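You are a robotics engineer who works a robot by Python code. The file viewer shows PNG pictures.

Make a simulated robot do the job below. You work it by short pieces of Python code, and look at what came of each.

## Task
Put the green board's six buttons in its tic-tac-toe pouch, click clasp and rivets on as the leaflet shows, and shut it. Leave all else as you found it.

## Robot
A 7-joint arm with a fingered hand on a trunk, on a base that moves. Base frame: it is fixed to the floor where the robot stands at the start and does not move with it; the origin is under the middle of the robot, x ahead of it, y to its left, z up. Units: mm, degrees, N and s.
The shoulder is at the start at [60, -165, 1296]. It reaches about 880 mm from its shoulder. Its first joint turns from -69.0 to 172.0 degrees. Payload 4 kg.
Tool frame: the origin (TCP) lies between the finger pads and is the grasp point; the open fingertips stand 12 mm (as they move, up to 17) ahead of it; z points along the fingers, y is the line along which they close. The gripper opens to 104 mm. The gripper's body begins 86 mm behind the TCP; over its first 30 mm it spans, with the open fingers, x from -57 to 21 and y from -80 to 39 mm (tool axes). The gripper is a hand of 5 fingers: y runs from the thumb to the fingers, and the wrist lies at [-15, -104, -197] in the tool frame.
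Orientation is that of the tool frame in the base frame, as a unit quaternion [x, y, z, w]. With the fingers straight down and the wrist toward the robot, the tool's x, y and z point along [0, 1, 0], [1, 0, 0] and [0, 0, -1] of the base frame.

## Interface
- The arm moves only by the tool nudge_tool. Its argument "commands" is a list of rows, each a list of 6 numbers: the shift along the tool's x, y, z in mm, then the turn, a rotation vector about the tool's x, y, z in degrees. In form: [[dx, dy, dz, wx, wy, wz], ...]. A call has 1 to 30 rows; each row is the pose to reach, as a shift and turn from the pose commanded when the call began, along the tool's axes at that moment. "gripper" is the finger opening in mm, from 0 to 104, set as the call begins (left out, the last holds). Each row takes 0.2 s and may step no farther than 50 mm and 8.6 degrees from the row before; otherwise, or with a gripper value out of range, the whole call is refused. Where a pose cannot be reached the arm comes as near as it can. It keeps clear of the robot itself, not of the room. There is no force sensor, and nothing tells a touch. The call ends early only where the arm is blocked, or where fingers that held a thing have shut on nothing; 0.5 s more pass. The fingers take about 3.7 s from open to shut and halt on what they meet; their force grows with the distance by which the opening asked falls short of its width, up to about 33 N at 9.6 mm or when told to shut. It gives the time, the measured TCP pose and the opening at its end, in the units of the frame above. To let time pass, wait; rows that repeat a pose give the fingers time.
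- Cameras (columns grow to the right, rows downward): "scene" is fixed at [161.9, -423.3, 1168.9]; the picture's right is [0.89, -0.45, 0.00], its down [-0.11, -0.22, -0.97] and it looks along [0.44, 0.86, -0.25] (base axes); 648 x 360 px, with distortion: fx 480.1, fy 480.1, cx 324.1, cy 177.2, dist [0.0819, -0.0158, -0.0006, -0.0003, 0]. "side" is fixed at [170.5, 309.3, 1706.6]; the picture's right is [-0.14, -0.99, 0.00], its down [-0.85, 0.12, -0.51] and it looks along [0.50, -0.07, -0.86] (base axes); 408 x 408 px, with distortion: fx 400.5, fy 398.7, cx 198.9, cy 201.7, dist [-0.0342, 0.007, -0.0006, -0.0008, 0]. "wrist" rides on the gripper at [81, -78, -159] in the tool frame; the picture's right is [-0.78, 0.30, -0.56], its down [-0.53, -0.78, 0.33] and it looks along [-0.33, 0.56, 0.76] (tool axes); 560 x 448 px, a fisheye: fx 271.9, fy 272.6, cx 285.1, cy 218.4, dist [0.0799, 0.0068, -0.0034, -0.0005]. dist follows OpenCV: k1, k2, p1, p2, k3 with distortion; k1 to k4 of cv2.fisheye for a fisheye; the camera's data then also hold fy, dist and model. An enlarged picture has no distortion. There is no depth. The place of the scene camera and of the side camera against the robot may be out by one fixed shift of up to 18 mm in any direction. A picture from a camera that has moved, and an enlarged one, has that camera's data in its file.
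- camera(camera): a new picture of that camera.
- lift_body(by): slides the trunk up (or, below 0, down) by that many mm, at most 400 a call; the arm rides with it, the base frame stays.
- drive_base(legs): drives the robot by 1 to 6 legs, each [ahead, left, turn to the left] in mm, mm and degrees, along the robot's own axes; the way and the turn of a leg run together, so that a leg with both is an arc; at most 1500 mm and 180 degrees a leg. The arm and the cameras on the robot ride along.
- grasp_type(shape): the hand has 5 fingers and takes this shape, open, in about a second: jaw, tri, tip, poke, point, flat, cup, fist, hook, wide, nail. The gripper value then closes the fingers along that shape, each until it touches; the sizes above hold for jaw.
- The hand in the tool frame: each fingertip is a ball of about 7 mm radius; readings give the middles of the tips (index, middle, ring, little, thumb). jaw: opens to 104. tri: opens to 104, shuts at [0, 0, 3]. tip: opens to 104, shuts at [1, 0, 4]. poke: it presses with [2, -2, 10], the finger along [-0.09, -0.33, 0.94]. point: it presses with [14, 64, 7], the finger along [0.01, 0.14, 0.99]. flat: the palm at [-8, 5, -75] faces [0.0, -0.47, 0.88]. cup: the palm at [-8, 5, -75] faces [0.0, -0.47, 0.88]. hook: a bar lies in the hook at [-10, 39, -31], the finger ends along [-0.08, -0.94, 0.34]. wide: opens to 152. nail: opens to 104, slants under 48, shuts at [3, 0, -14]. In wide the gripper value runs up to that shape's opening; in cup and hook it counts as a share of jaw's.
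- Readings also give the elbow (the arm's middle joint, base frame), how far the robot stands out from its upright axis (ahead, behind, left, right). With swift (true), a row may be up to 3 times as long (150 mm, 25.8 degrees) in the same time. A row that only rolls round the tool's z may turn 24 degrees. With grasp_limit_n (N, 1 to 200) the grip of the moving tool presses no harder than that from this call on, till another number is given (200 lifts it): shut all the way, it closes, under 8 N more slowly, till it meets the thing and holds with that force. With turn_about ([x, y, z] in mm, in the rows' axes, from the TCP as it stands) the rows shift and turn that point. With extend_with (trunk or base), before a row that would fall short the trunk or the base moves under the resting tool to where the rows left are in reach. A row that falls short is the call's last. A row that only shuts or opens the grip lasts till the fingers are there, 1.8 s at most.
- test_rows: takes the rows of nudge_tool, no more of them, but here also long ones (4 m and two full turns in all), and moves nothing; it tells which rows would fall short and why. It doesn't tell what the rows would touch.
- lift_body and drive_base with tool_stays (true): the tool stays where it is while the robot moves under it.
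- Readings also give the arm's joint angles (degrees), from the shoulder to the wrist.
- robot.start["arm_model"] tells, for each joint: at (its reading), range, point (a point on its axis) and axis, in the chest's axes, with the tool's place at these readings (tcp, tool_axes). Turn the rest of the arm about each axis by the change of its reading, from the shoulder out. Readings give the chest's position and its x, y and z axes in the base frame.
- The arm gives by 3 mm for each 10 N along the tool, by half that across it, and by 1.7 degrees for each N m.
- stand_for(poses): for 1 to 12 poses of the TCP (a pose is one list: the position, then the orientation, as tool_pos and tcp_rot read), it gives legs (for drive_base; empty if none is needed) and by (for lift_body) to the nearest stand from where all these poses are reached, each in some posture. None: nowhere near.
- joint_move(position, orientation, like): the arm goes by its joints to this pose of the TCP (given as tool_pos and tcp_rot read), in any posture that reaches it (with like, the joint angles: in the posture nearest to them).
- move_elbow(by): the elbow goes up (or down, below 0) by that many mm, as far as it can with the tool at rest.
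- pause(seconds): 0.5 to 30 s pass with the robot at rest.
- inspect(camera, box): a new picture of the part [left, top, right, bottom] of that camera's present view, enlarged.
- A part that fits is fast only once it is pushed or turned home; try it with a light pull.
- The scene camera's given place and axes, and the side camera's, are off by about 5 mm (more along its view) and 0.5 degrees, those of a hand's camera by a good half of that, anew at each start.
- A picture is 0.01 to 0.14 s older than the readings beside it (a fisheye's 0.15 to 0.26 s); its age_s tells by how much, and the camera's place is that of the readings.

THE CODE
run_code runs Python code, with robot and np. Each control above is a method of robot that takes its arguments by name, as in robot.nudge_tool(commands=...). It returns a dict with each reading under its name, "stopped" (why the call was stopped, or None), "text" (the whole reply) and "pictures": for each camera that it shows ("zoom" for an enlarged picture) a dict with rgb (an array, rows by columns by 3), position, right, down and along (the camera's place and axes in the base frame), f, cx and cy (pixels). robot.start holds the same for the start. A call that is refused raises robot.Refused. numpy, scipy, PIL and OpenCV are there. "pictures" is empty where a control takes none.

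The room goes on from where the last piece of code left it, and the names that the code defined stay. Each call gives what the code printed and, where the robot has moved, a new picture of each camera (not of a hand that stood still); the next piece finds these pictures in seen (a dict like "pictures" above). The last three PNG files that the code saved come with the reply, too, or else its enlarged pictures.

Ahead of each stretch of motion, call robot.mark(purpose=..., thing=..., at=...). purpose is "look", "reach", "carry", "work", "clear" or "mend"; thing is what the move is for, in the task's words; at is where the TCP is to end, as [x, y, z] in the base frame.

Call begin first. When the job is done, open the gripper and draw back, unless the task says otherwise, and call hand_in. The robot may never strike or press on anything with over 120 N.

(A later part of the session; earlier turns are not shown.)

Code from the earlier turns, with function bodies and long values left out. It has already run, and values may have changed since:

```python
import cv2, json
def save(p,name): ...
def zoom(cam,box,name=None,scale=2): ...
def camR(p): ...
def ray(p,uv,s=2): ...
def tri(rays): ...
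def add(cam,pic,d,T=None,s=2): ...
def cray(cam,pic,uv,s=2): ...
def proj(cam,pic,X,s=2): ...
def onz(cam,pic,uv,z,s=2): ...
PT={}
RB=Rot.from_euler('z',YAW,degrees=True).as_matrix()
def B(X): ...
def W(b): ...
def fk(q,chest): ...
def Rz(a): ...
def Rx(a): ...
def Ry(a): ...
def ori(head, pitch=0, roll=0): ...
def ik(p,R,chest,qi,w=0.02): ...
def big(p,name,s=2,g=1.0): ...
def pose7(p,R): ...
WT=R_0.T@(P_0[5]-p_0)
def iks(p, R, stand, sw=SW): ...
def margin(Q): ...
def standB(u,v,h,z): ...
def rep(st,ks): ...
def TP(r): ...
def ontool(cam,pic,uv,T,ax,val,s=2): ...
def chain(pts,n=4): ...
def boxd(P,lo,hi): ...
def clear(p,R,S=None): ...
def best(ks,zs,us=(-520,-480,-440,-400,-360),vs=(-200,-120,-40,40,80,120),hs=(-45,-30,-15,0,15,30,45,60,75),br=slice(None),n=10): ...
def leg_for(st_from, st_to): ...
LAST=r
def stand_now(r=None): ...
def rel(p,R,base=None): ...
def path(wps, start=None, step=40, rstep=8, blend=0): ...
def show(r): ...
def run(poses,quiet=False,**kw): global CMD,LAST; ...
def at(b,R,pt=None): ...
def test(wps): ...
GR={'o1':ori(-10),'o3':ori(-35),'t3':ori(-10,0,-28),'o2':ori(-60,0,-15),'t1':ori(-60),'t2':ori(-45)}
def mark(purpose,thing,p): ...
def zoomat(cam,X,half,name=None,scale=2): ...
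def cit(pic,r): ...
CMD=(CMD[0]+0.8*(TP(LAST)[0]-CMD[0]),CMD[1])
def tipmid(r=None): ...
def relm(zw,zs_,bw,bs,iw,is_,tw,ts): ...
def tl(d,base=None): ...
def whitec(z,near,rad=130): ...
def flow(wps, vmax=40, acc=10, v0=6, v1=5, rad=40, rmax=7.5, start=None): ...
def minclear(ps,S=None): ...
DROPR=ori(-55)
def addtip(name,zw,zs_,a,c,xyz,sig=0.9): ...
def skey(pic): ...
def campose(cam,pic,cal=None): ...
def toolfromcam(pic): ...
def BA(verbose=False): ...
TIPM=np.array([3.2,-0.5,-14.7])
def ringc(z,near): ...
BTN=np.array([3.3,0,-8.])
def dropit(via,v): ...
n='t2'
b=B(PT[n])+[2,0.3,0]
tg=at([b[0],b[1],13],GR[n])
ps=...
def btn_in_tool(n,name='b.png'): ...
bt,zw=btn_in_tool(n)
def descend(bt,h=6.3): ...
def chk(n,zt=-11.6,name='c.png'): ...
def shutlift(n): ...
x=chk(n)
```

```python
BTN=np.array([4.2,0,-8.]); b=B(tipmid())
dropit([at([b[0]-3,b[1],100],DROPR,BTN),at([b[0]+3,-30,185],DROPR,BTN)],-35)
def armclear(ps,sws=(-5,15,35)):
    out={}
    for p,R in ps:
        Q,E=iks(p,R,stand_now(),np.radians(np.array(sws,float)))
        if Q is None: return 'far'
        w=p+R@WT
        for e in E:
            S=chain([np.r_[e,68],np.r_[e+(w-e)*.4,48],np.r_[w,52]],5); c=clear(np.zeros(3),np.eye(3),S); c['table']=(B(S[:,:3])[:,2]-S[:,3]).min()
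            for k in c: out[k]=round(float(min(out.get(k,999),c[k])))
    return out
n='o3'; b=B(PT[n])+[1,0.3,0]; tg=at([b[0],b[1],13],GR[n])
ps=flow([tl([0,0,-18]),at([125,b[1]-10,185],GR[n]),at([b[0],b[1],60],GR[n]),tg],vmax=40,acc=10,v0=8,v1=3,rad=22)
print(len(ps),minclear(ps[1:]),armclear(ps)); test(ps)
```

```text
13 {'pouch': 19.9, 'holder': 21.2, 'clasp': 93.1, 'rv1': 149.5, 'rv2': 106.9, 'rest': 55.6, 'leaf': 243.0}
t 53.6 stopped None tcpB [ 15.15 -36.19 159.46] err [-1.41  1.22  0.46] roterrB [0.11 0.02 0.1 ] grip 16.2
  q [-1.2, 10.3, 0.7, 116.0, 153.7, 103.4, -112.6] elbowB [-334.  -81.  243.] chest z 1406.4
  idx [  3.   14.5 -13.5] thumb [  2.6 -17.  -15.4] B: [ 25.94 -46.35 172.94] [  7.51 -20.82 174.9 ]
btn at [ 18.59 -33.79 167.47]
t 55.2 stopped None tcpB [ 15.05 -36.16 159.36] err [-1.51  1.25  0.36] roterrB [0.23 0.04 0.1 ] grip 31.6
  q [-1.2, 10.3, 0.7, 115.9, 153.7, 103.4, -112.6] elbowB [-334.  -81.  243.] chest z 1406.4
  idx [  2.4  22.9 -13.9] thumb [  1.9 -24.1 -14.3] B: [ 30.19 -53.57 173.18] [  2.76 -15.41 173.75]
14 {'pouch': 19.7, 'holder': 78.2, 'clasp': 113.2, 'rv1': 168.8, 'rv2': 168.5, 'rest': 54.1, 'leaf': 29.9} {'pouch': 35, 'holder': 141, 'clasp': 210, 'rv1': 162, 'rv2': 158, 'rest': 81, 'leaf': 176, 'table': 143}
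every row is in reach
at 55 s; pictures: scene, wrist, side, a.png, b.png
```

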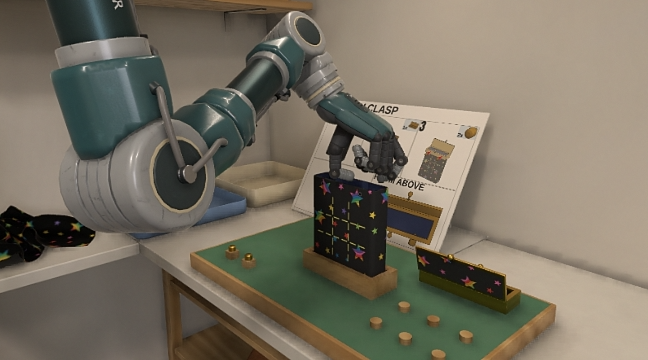

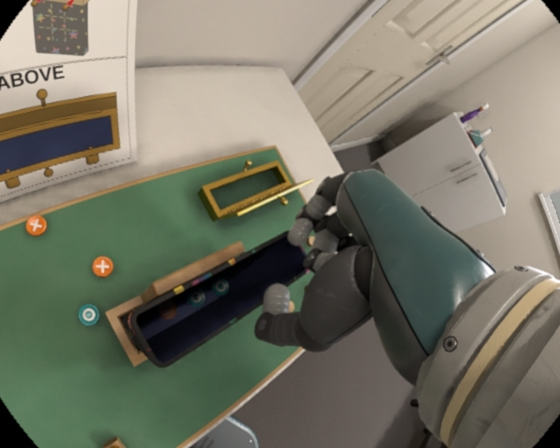

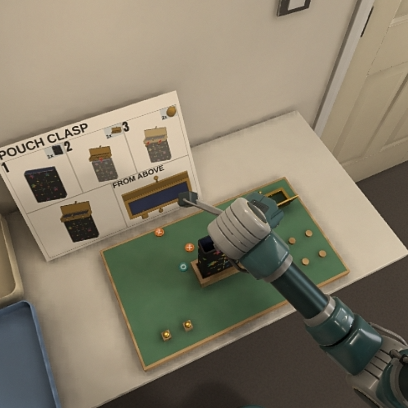

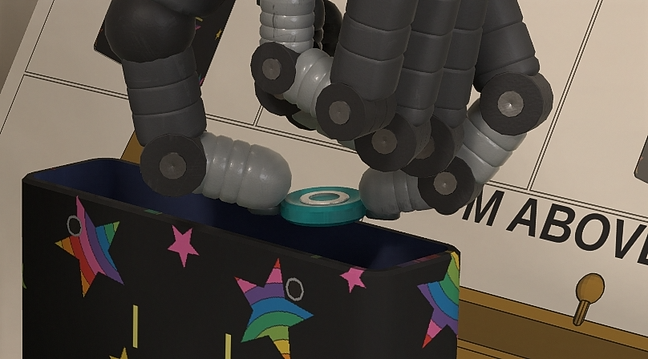

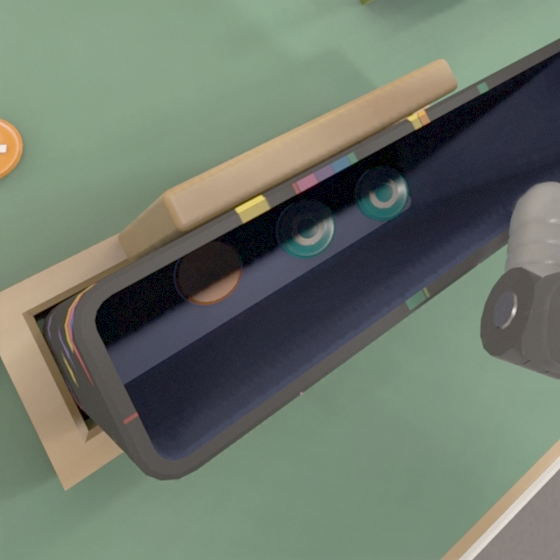

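```python
GR[n]=ori(-66); tg=at([b[0],b[1],13],GR[n])
ps=flow([tl([0,0,-18]),at([125,b[1]-10,185],ori(-58)),at([b[0],b[1],60],GR[n]),tg],vmax=40,acc=10,v0=8,v1=3,rad=22)
print(len(ps),minclear(ps[1:]),armclear(ps)); Q,E=iks(*at([b[0],b[1],5],GR[n]),stand_now()); print(Q[0][10])
t=robot.test_rows(commands=[rel(*w) for w in ps+[at([b[0],b[1],4],GR[n])]])['text']; print(t[:200]); assert t.startswith('every')
mark('reach','button',tg[0]); run(ps)
bt,zw=btn_in_tool(n); zs_=zoomat('side',tipmid(),40,'a.png')
```

```text
14 {'pouch': 19.7, 'holder': 70.6, 'clasp': 113.2, 'rv1': 183.7, 'rv2': 181.4, 'rest': 54.2, 'leaf': 40.1} {'pouch': 65, 'holder': 160, 'clasp': 237, 'rv1': 181, 'rv2': 180, 'rest': 107, 'leaf': 153, 'table': 143}
[ 40.82  -1.29 -13.78  26.01 150.19  74.08 -71.79]
every row is in reach
fingertips at the last pose, as now bent (base frame): [[633.0, 332.0, 832.0], [608.0, 346.0, 866.0], [593.0, 336.0, 875.0], [584.0, 329.0, 881.0], [602.0, 368.0, 832.0]]
t 58.5 stopped None tcpB [160.6  109.74  -1.84] err [-0.07  0.4  -0.14] roterrB [0. 0. 0.] grip 31.5
  q [38.2, -2.1, -8.0, 32.4, 145.3, 76.5, -75.4] elbowB [-161.   64.  323.] chest z 1405.5
  idx [  2.4  22.9 -13.9] thumb [  1.9 -24.1 -14.3] B: [172.11  89.8   12.06] [152.53 132.53  12.46]
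o3 px (array([454.57, 582.59]), np.int64(21978)) in tool [ 4.79 -2.29 -6.49] expected [ 2.16 -0.63 -6.11]
at 59 s; pictures: scene, wrist, side, b.png, a.png
```

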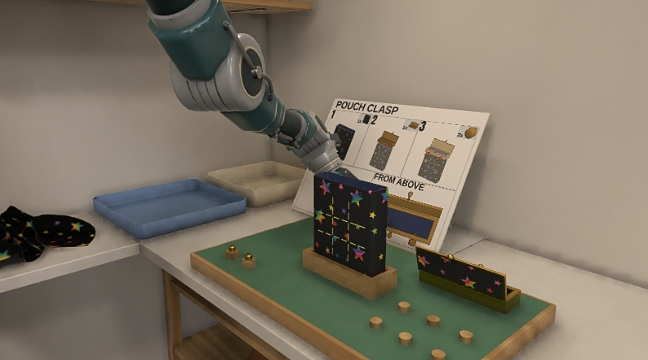

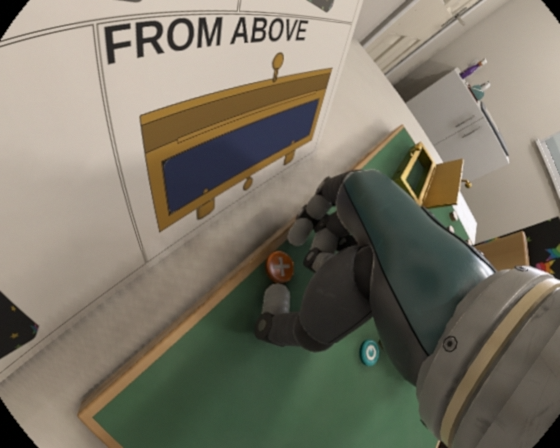

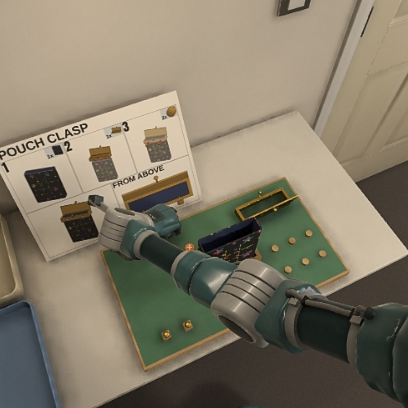

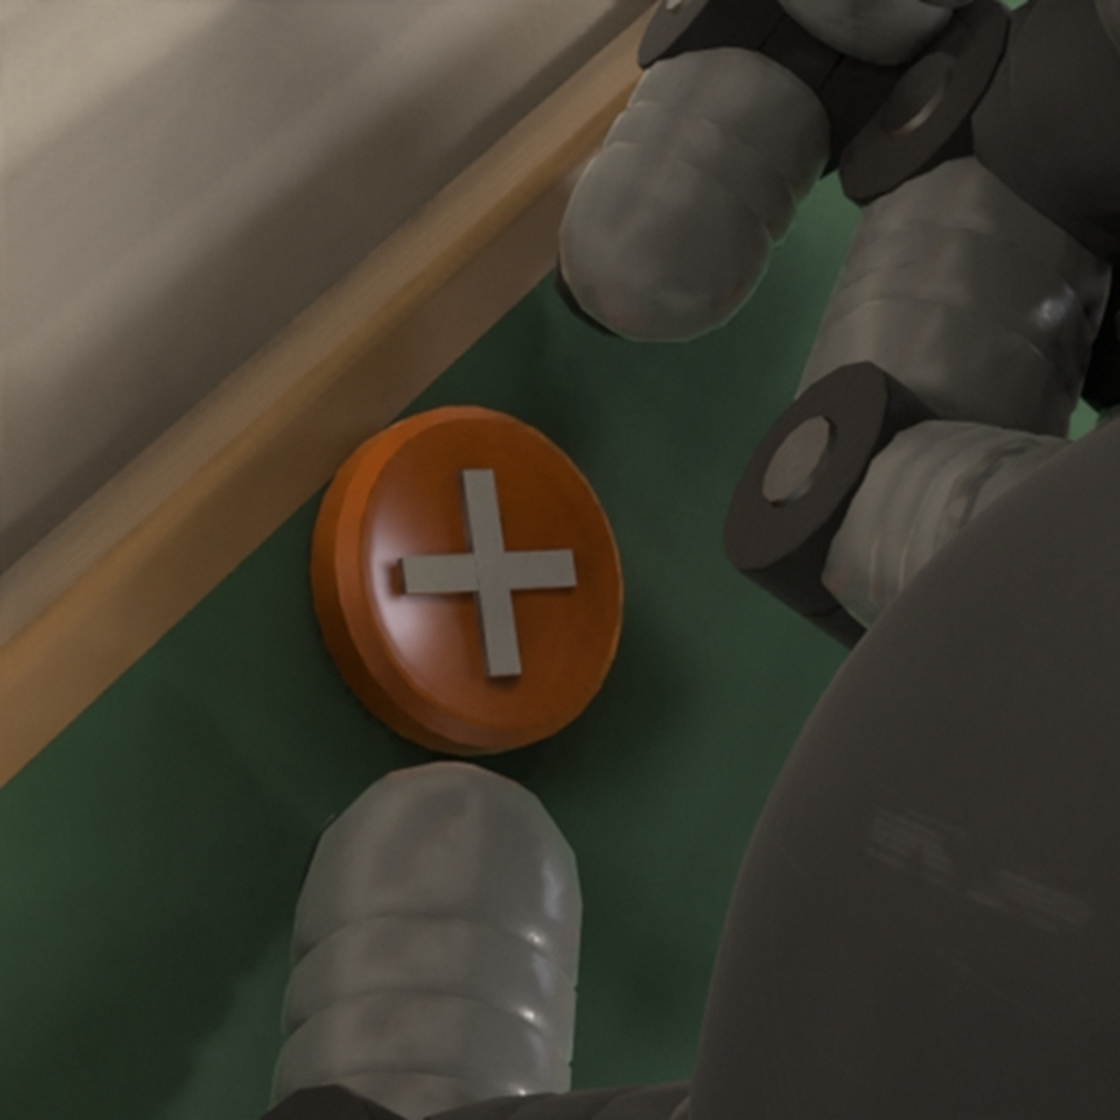

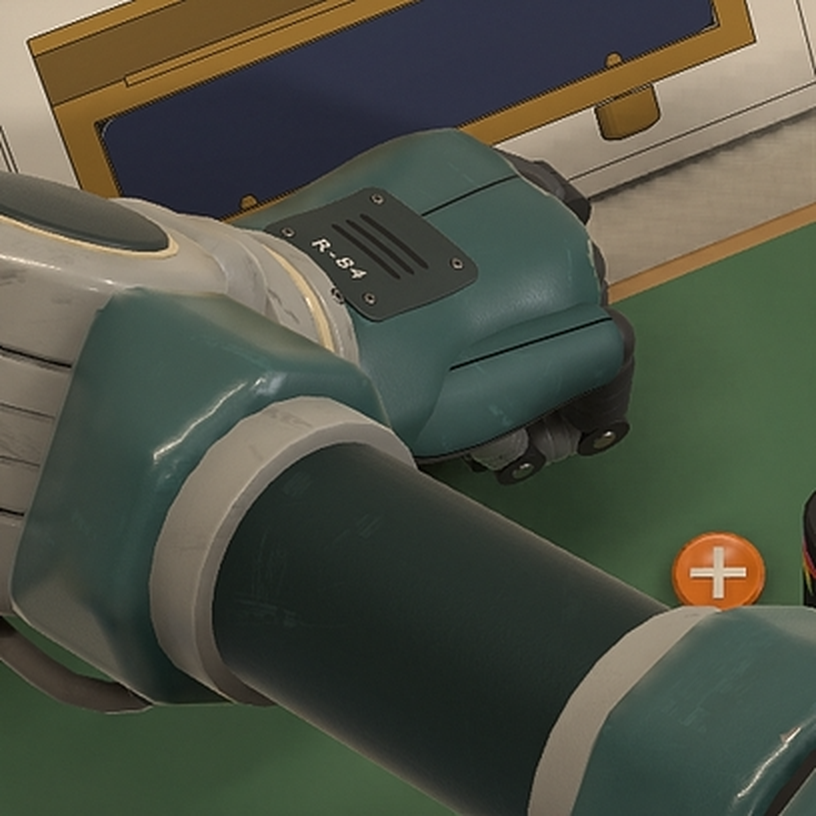

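```python
zlf=zoom('wrist',[135,45,345,255],'a.png')
def whitec(z,near,rad=130):
    from scipy import ndimage as ni
    a=cv2.GaussianBlur(cv2.resize(z['rgb'],None,fx=2,fy=2,interpolation=cv2.INTER_CUBIC),(0,0),1.2).astype(float)
    org=(a[...,0]>1.7*a[...,1])&(a[...,0]>30); lab,k=ni.label(org); i=np.argmax(ni.sum(org,lab,range(1,k+1)))+1
    hull=cv2.convexHull(np.argwhere(lab==i)[:,::-1].astype(np.int32)); M=np.zeros(org.shape,np.uint8); cv2.fillConvexPoly(M,hull,1)
    g=(a[...,1]>0.8*a[...,0])&(a[...,2]<0.93*a[...,1])&(M>0); g=ni.binary_opening(g,iterations=5); lab,k=ni.label(g); i=np.argmax(ni.sum(g,lab,range(1,k+1)))+1
    return np.array(ni.center_of_mass(lab==i))[::-1],(lab==i).sum()
print(whitec(zw,0))
bt=ontool('wrist',zw,(491,571),toolfromcam(zw),2,-6.4); print(bt)
descend(bt+[0.3,0,0]); x=chk(n)
```

```text
(array([488.32, 572.15]), np.int64(11314))
[ 2.57 -0.25 -6.4 ]
corr [-0.73  0.35  6.5 ]
t 59.6 stopped None tcpB [161.17 109.57  -8.04] err [1.02 0.85 0.16] roterrB [0. 0. 0.] grip 32.1
  q [39.1, -2.2, -8.0, 29.5, 144.9, 74.9, -74.2] elbowB [-157.   69.  326.] chest z 1406.0
  idx [  2.4  22.9 -13.9] thumb [  2.3 -23.7 -15.3] B: [172.68  89.62   5.86] [153.64 132.15   7.26]
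check (array([518.53, 568.14]), np.int64(11695)) [  2.73  -1.37 -11.6 ]
at 60 s; pictures: scene, wrist, side, a.png, c.png
```

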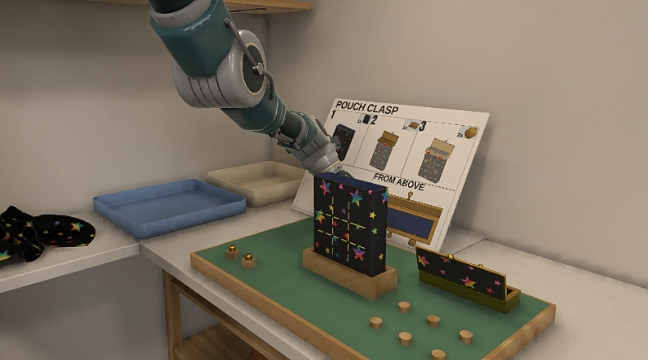

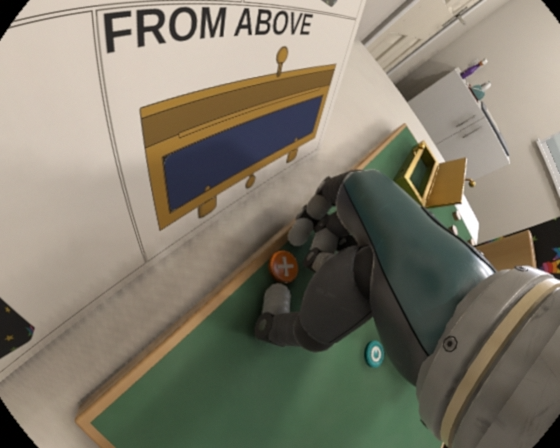

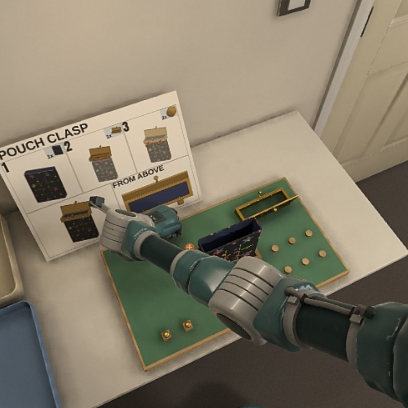

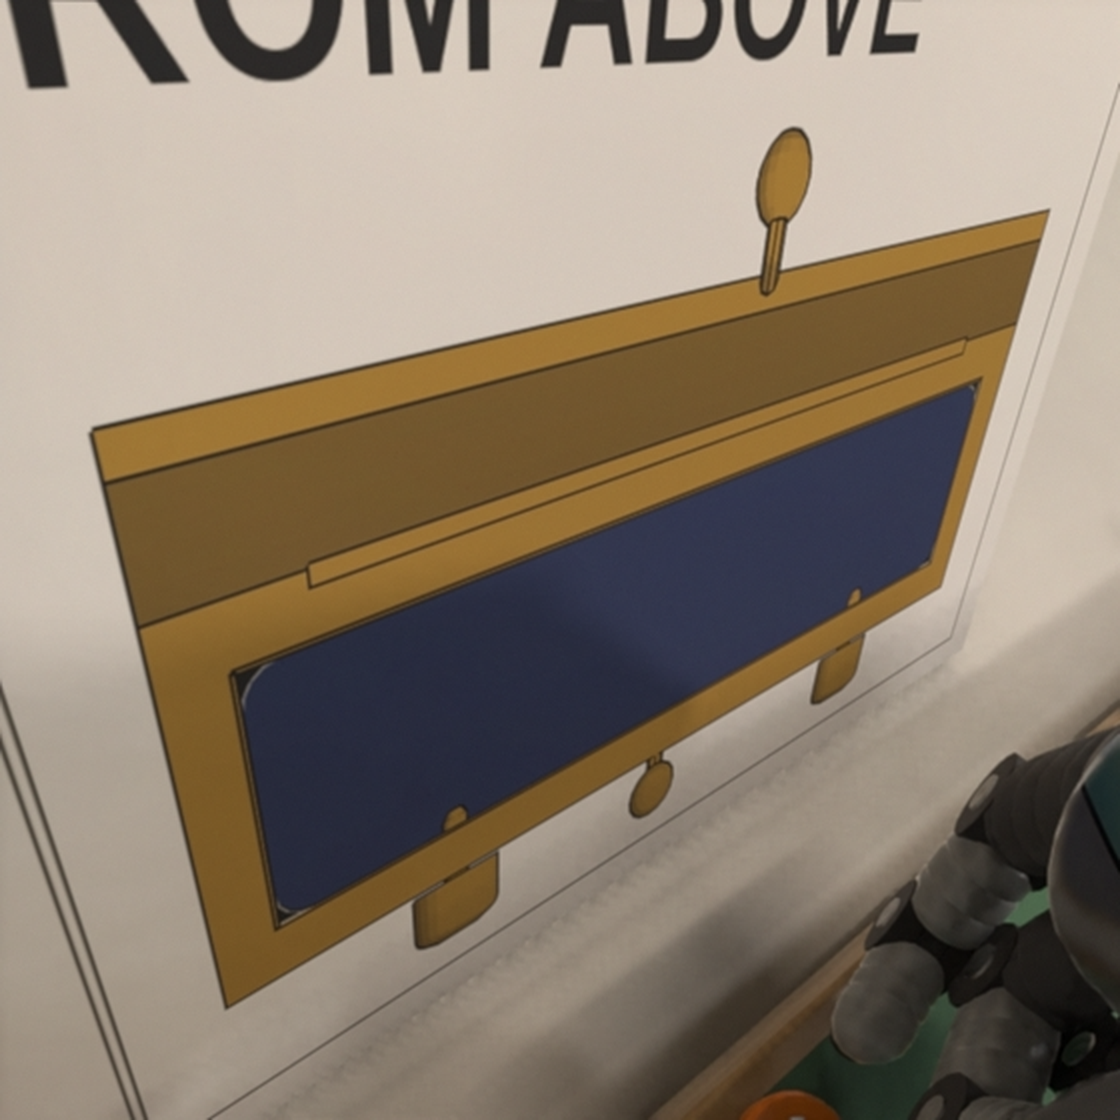

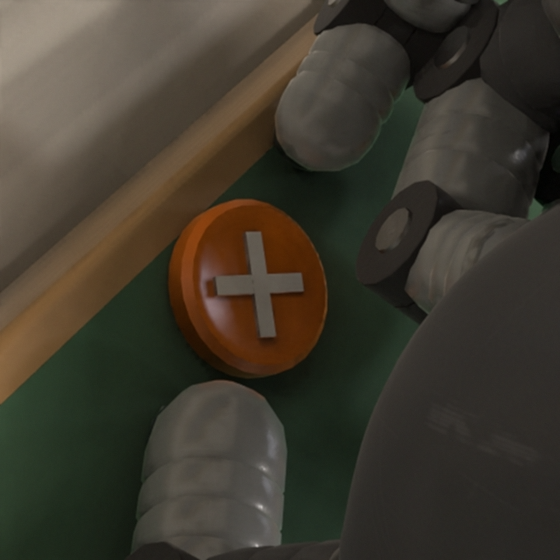

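```python
print('cmd offset (B)',B(CMD[0]+CMD[1]@TIPM)-B(PT[n]))
shutlift(n)
```

```text
cmd offset (B) [ 0.48 -0.32  2.09]
t 61.1 stopped None tcpB [159.95 110.35  -8.04] err [-0.21  1.63  0.16] roterrB [0. 0. 0.] grip 16.3
  q [39.1, -2.2, -8.0, 29.6, 145.0, 75.0, -74.3] elbowB [-157.   69.  326.] chest z 1406.0
  idx [  3.   15.5 -14.1] thumb [  3.  -16.6 -14.5] B: [168.99  97.41   6.06] [155.94 126.74   6.46]
check (array([557.99, 528.64]), np.int64(11763)) [  3.48  -0.45 -11.6 ]
t 62.4 stopped None tcpB [159.68 108.76   1.36] err [-0.47  0.04 -0.44] roterrB [0. 0. 0.] grip 15.8
  q [37.2, -1.1, -10.9, 35.1, 148.1, 78.3, -75.5] elbowB [-161.   58.  319.] chest z 1406.3
  idx [  3.   15.5 -14.1] thumb [  3.  -16.6 -14.5] B: [168.73  95.82  15.46] [155.67 125.15  15.86]
check (array([485.68, 607.21]), np.int64(18055)) [  3.43  -3.28 -10.  ]
at 62 s; pictures: scene, wrist, side, c.png
```

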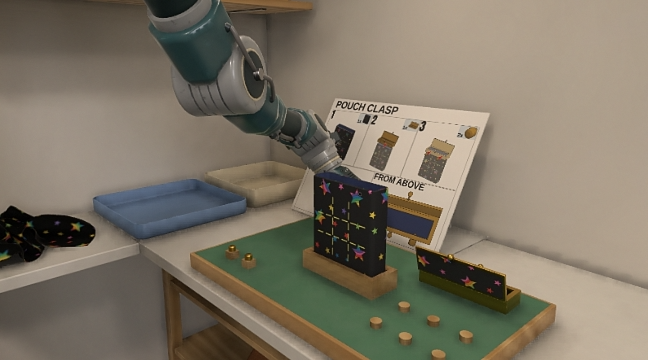

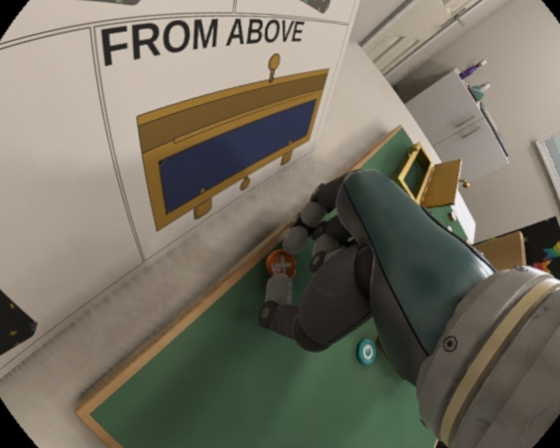

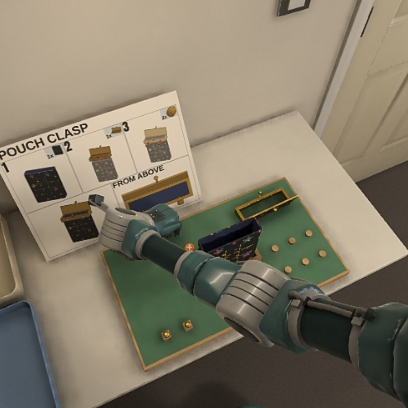

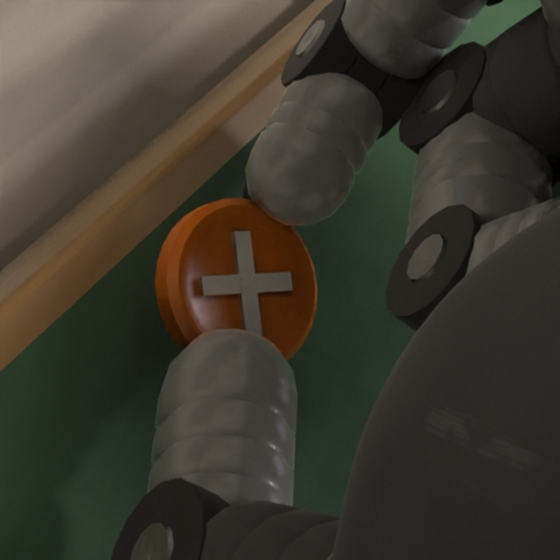

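```python
BTN=np.array([3.5,0,-8.]); b=B(tipmid())
dropit([at([b[0]-3,b[1],70],GR[n],BTN),at([110,85,190],ori(-58),BTN)],25)
n='o2'
for h,ro in [(-60,-12),(-60,-15),(-65,-15),(-55,-15),(-60,-18)]:
    R=ori(h,0,ro); p=W([*B(PT[n])[:2],2.3])-R@np.array([3.2,-.5,-7.2]); print(h,ro,{k:round(v,1) for k,v in clear(p,R).items() if v<25},armclear([(p,R)]), 't3 in tool',R.T@(PT['t3']-p))
```

```text
14 {'pouch': 19.8, 'holder': 71.5, 'clasp': 133.9, 'rv1': 188.2, 'rv2': 178.8, 'rest': 53.4, 'leaf': 45.8}
t 65.4 stopped None tcpB [ 16.36  22.82 159.86] err [-0.78 -0.17  0.86] roterrB [ 0.21  0.15 -0.16] grip 15.8
  q [3.4, 6.7, -7.1, 112.5, 148.9, 107.4, -108.4] elbowB [-316.  -49.  239.] chest z 1405.6
  idx [  3.   15.5 -14.1] thumb [  3.  -16.6 -14.5] B: [ 27.71  11.77 173.89] [  9.37  38.11 174.44]
btn at [ 19.25  24.8  167.86]
t 66.9 stopped None tcpB [ 16.36  22.82 160.16] err [-0.78 -0.17  1.16] roterrB [ 0.23  0.04 -0.16] grip 31.9
  q [3.5, 6.7, -7.1, 112.6, 148.9, 107.4, -108.4] elbowB [-317.  -50.  242.] chest z 1405.6
  idx [  1.9  24.6 -13.5] thumb [  1.8 -23.6 -14.8] B: [ 31.98   3.67 173.58] [  4.36  43.16 175.05]
-60 -12 {'pouch': np.float64(11.0), 'holder': np.float64(14.1), 'rest': np.float64(7.3)} {'pouch': 24, 'holder': 131, 'clasp': 201, 'rv1': 151, 'rv2': 147, 'rest': 72, 'leaf': 189, 'table': 140} t3 in tool [-14.43 -49.65  -5.72]
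-60 -15 {'pouch': np.float64(16.2), 'holder': np.float64(16.8), 'rest': np.float64(9.6)} {'pouch': 27, 'holder': 132, 'clasp': 204, 'rv1': 154, 'rv2': 150, 'rest': 75, 'leaf': 181, 'table': 138} t3 in tool [-14.33 -49.65  -4.8 ]
-65 -15 {'pouch': np.float64(18.2), 'holder': np.float64(15.9), 'rest': np.float64(8.7)} {'pouch': 30, 'holder': 135, 'clasp': 205, 'rv1': 159, 'rv2': 155, 'rest': 76, 'leaf': 173, 'table': 138} t3 in tool [-18.4  -47.94  -3.7 ]
-55 -15 {'pouch': np.float64(14.6), 'holder': np.float64(18.0), 'rest': np.float64(10.8)} {'pouch': 24, 'holder': 130, 'clasp': 202, 'rv1': 150, 'rv2': 146, 'rest': 73, 'leaf': 189, 'table': 138} t3 in tool [-10.12 -51.    -5.92]
-60 -18 {'pouch': np.float64(21.6), 'holder': np.float64(19.5), 'rest': np.float64(11.9)} {'pouch': 31, 'holder': 134, 'clasp': 207, 'rv1': 158, 'rv2': 154, 'rest': 78, 'leaf': 173, 'table': 137} t3 in tool [-14.18 -49.65  -3.88]
at 67 s; pictures: scene, wrist, side, a.png, b.png
```

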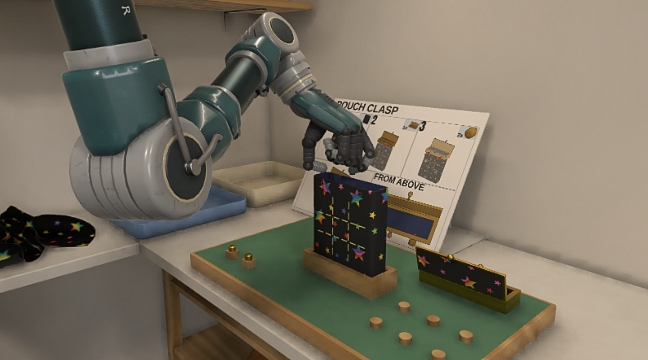

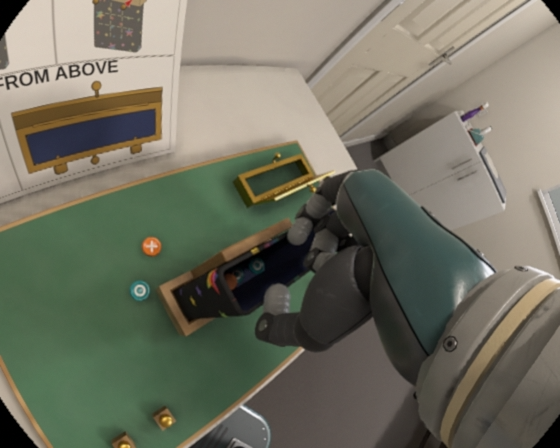

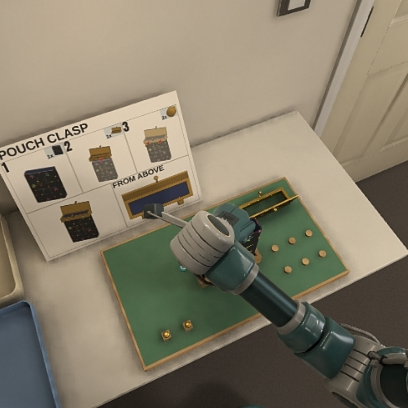

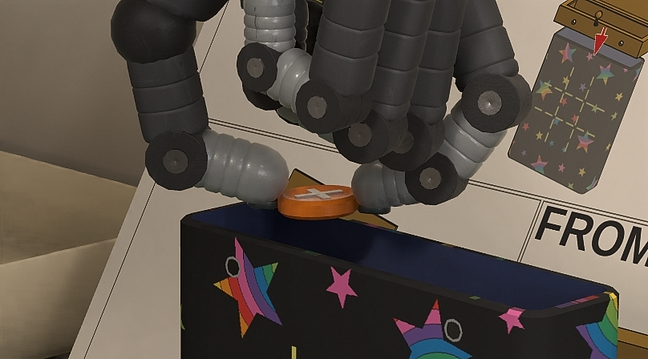

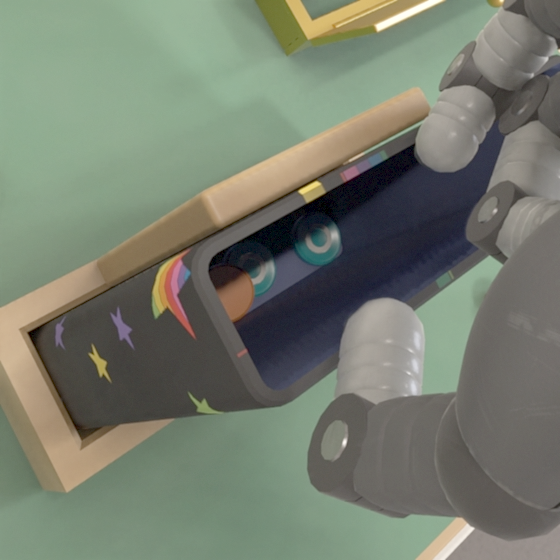

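```python
n='o2'; GR[n]=ori(-71,0,-16); b=B(PT[n])+[0.3,0,0]; tg=at([b[0],b[1],14],GR[n])
ps=flow([tl([0,0,-16]),at([b[0]+22,b[1]+12,186],ori(-62,0,-4)),at([b[0]+15,b[1]+6,70],ori(-70,0,-14)),tg],vmax=40,acc=10,v0=8,v1=3,rad=22)
print(len(ps),minclear(ps[1:]),armclear(ps)); Q,E=iks(*at([b[0],b[1],5],GR[n]),stand_now()); print(Q[0][10], GR[n].T@(PT['t3']-tg[0]))
def ok(ps):
    t=robot.test_rows(commands=[rel(*w) for w in ps])['text']
    if not t.startswith('every'): print(t)
    return t.startswith('every')
assert ok(ps+[at([b[0],b[1],4],GR[n])]) and min(minclear(ps[1:]).values())>5
mark('reach','button',tg[0]); run(ps)
bt,zw=btn_in_tool(n)
```

```text
12 {'pouch': 17.1, 'holder': 18.4, 'clasp': 86.7, 'rv1': 153.9, 'rv2': 136.7, 'rest': 6.2, 'leaf': 86.2} {'pouch': 37, 'holder': 141, 'clasp': 209, 'rv1': 169, 'rv2': 164, 'rest': 80, 'leaf': 164, 'table': 142}
[ 32.75   1.86 -11.72  40.12 153.91  93.19 -82.53] [-20.03 -45.5    1.83]
t 69.7 stopped None tcpB [86.78 57.45  0.56] err [-0.44  0.59 -0.19] roterrB [-0.08 -0.19 -0.21] grip 32.2
  q [30.8, -0.9, -3.8, 44.6, 145.6, 94.0, -86.4] elbowB [-189.   46.  294.] chest z 1406.4
  idx [  1.9  24.6 -13.5] thumb [  1.8 -23.6 -14.8] B: [99.92 35.96 13.09] [84.64 81.68 14.25]
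o2 px (array([425.58, 541.42]), np.int64(9514)) in tool [ 6.34 -0.87 -5.91] expected [ 5.53 -0.6  -5.53]
at 70 s; pictures: scene, wrist, side, b.png
```

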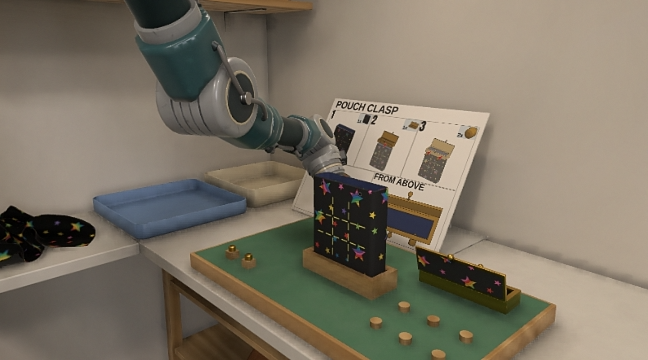

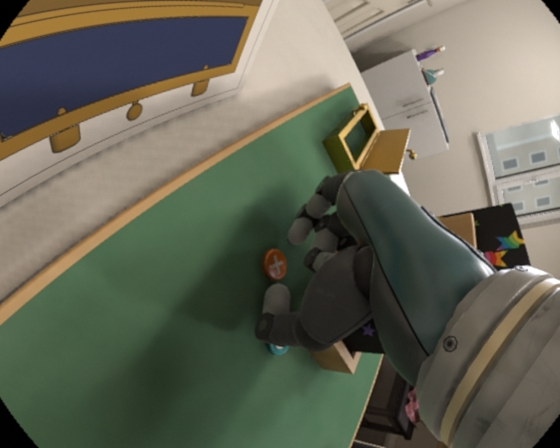

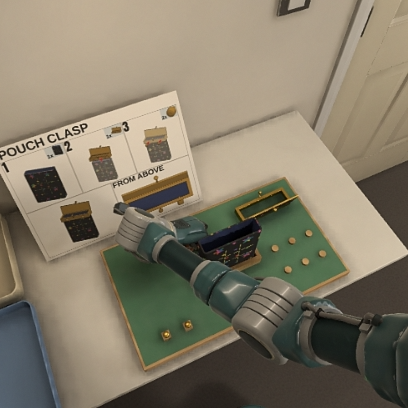

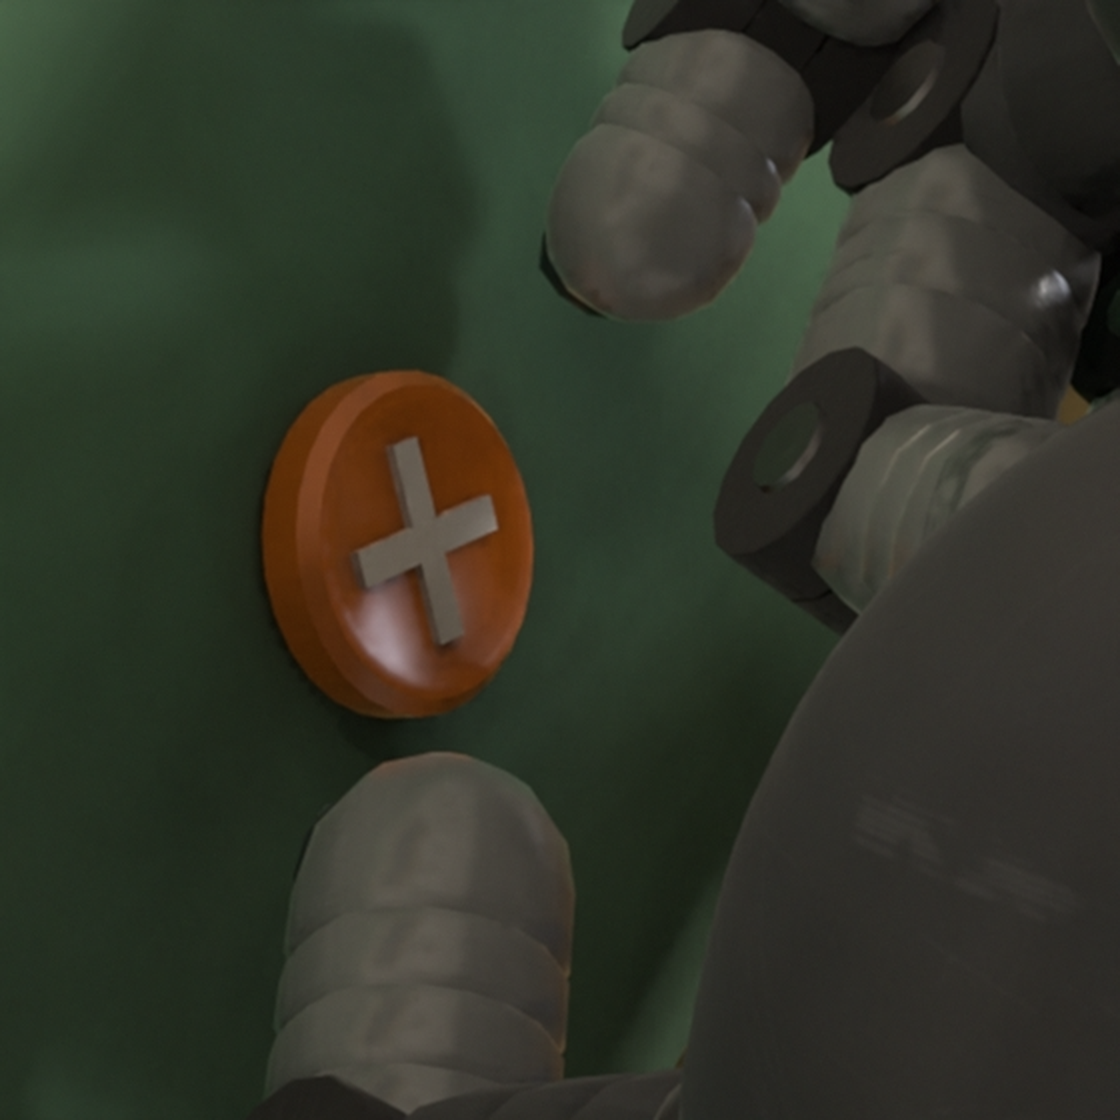

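```python
def descendW(bt,h,x0=3.5):
    c=CMD[1]@(np.array(bt)-[x0,-0.6,-14.7]); c[2]+=h-4.5; print('corr',c@RB)
    run([(CMD[0]+c*f,CMD[1]) for f in ([1,1,.35],[1,1,.7],[1,1,1])])
descendW(bt,6.6); x=chk(n,-11.2)
```

```text
corr [ 0.2   0.36 -7.13]
t 70.5 stopped None tcpB [85.97 58.21 -5.94] err [-1.45  1.    0.44] roterrB [-0.08 -0.08 -0.22] grip 32.5
  q [31.6, -1.1, -3.7, 42.0, 145.5, 92.6, -85.4] elbowB [-187.   48.  299.] chest z 1406.0
  idx [  2.3  22.6 -13.9] thumb [  1.8 -23.6 -14.8] B: [98.95 38.78  6.83] [83.85 82.44  7.76]
check (array([504.56, 512.68]), np.int64(9762)) [  5.18   0.62 -11.2 ]
at 71 s; pictures: scene, wrist, side, c.png
```

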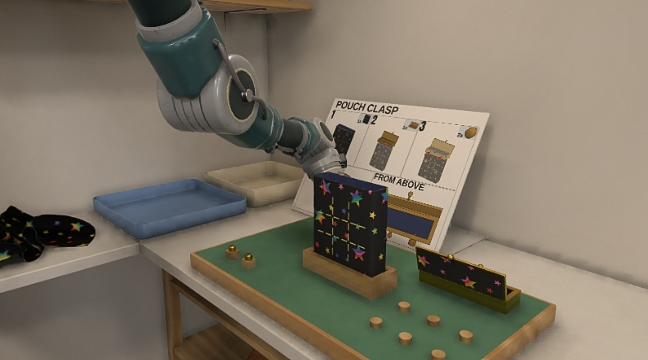

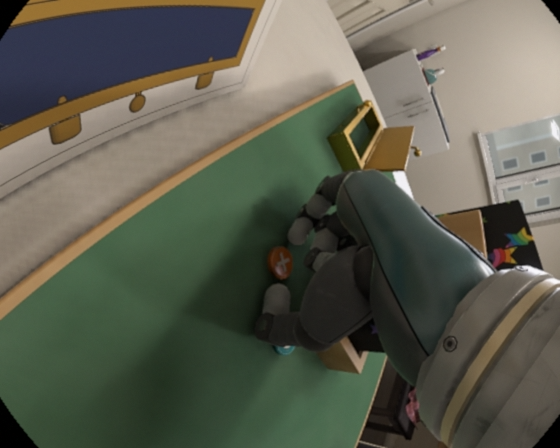

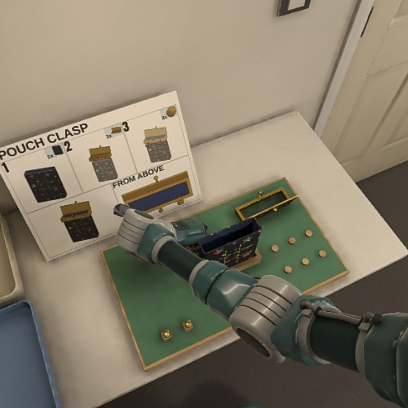

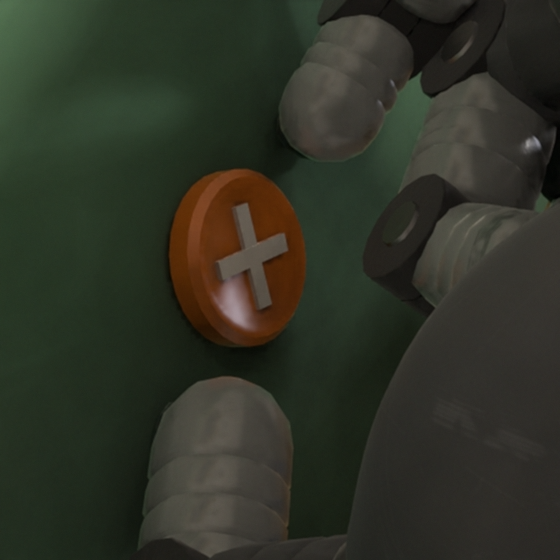

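```python
def hx(d): 
    e=CMD[1][:,0]*[1,1,0]; return (CMD[0]+d*e/np.linalg.norm(e),CMD[1])
run([hx(1.0)]*7,gripper=0,grasp_limit_n=5); x=chk(n,-11.2,'b.png')
assert 3<x[0]<5.5 and LAST['grip_width']>14
mark('carry','button',W([18,0,160]))
run([(CMD[0]+[0,0,h],CMD[1]) for h in (1,3,6,10)]); chk(n,-10)
```

```text
t 72.4 stopped None tcpB [87.39 58.42 -4.34] err [-0.98  0.88  2.04] roterrB [ 0.06 -0.29 -0.08] grip 16.3
  q [31.8, -1.1, -3.6, 41.8, 145.6, 92.5, -85.4] elbowB [-184.   47.  298.] chest z 1405.9
  idx [  2.   14.6 -13.6] thumb [  2.9 -16.2 -14.8] B: [97.42 46.43  8.22] [88.56 75.95  9.11]
check (array([487.13, 523.06]), np.int64(9610)) [  4.35  -0.46 -11.2 ]
t 73.7 stopped None tcpB [87.51 58.48  3.56] err [-0.86  0.94 -0.06] roterrB [ 0.05 -0.17 -0.08] grip 15.2
  q [31.0, -1.1, -3.5, 44.8, 145.3, 94.4, -86.7] elbowB [-192.   45.  298.] chest z 1406.7
  idx [  3.4  14.8 -13.3] thumb [  2.9 -16.2 -14.8] B: [98.83 46.72 15.43] [88.71 76.02 17.01]
check (array([486.38, 579.27]), np.int64(13680)) [  4.55  -2.68 -10.  ]
at 74 s; pictures: scene, wrist, side, b.png, c.png
```

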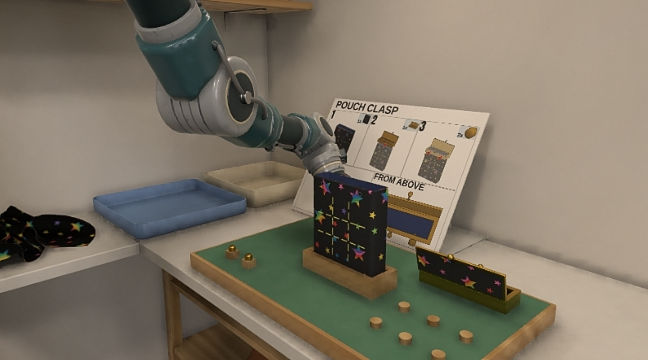

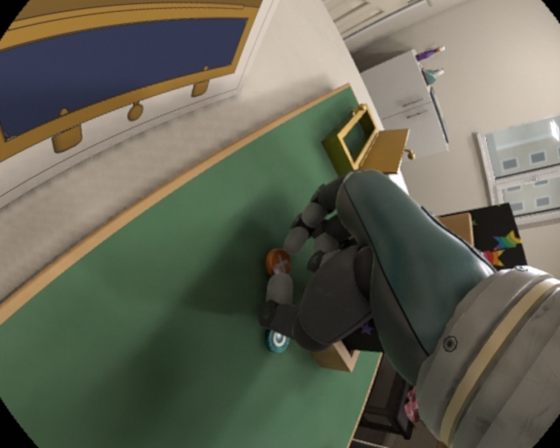

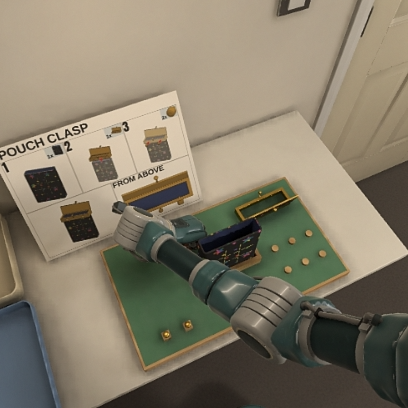

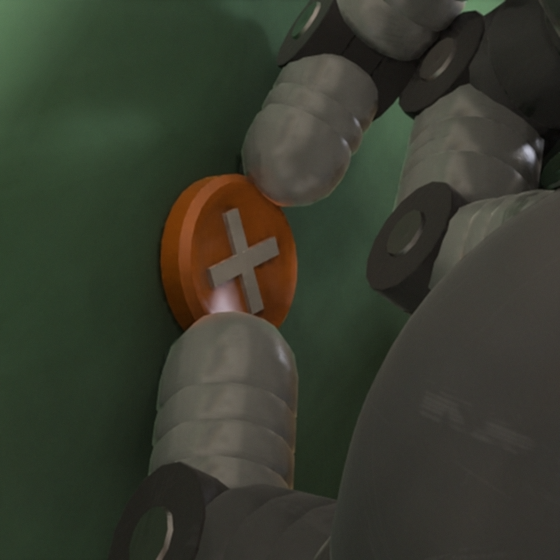

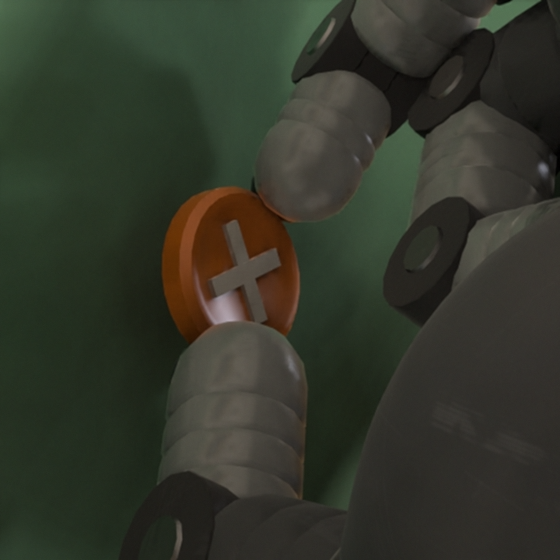

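```python
BTN=np.array([5,0,-6.5]); b=B(tipmid())
dropit([at([b[0]+15,b[1]+6,70],ori(-70,0,-14),BTN),at([b[0]+18,b[1]+8,188],ori(-62,0,-4),BTN)],-5)
n='t3'
for h,ro in [(-5,-26),(0,-26),(-5,-30),(0,-30),(3,-30),(-10,-34),(-5,-34),(0,-34),(-30,-34),(0,-38)]:
    R=ori(h,0,ro); p=W([*B(PT[n])[:2],8])-R@TIPM; print(h,ro,{k:round(float(v),1) for k,v in clear(p,R).items() if v<25},armclear([(p,R)]))
```

```text
13 {'pouch': 19.6, 'holder': 27.6, 'clasp': 88.3, 'rv1': 155.5, 'rv2': 139.0, 'rest': 8.8, 'leaf': 89.5}
t 76.7 stopped None tcpB [ 13.3   -7.05 162.26] err [-2.61  0.82  1.76] roterrB [-0.15  0.21  0.1 ] grip 16.1
  q [1.2, 9.2, -3.8, 114.8, 151.7, 106.3, -110.3] elbowB [-322.  -66.  240.] chest z 1405.4
  idx [  2.5  15.2 -13.7] thumb [  2.4 -17.2 -13.9] B: [ 24.13 -18.01 175.95] [  5.42   8.44 176.15]
btn at [ 17.41  -4.15 168.74]
t 78.2 stopped None tcpB [ 13.42  -6.98 162.46] err [-2.48  0.89  1.96] roterrB [ 0.08  0.24 -0.01] grip 32.4
  q [1.2, 9.2, -3.8, 114.8, 151.6, 106.4, -110.3] elbowB [-322.  -66.  240.] chest z 1405.4
  idx [  2.1  23.5 -13.5] thumb [  1.3 -23.6 -15. ] B: [ 28.67 -25.04 175.87] [  1.02  13.08 177.54]
-5 -26 {'pouch': 5.1, 'holder': 3.4, 'rest': 18.9} {'pouch': 51, 'holder': 125, 'clasp': 226, 'rv1': 106, 'rv2': 107, 'rest': 105, 'leaf': 274, 'table': 128}
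0 -26 {'pouch': 6.2, 'holder': 4.4, 'rest': 19.8} {'pouch': 50, 'holder': 122, 'clasp': 224, 'rv1': 106, 'rv2': 105, 'rest': 104, 'leaf': 279, 'table': 128}
-5 -30 {'pouch': 7.1, 'holder': 4.6, 'rest': 22.0} {'pouch': 56, 'holder': 128, 'clasp': 231, 'rv1': 101, 'rv2': 104, 'rest': 109, 'leaf': 271, 'table': 123}
0 -30 {'pouch': 8.4, 'holder': 5.1, 'rest': 22.9} {'pouch': 55, 'holder': 124, 'clasp': 229, 'rv1': 100, 'rv2': 101, 'rest': 109, 'leaf': 277, 'table': 123}
3 -30 {'pouch': 8.9, 'holder': 2.8, 'rest': 23.2} {'pouch': 55, 'holder': 122, 'clasp': 228, 'rv1': 101, 'rv2': 100, 'rest': 108, 'leaf': 280, 'table': 123}
-10 -34 {'pouch': 7.6, 'holder': 5.3, 'rest': 24.1} {'pouch': 63, 'holder': 132, 'clasp': 238, 'rv1': 97, 'rv2': 105, 'rest': 115, 'leaf': 259, 'table': 117}
-5 -34 {'pouch': 9.1, 'holder': 5.9} {'pouch': 63, 'holder': 130, 'clasp': 236, 'rv1': 95, 'rv2': 101, 'rest': 114, 'leaf': 267, 'table': 117}
0 -34 {'pouch': 10.3, 'holder': 5.3} {'pouch': 61, 'holder': 126, 'clasp': 234, 'rv1': 94, 'rv2': 98, 'rest': 113, 'leaf': 274, 'table': 117}
-30 -34 {'pouch': 3.8, 'holder': 3.9, 'rest': 17.5} {'pouch': 61, 'holder': 141, 'clasp': 242, 'rv1': 113, 'rv2': 120, 'rest': 114, 'leaf': 224, 'table': 117}
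0 -38 {'pouch': 12.2, 'holder': 5.5} {'pouch': 68, 'holder': 128, 'clasp': 238, 'rv1': 88, 'rv2': 95, 'rest': 118, 'leaf': 271, 'table': 111}
at 78 s; pictures: scene, wrist, side, a.png, b.png
```

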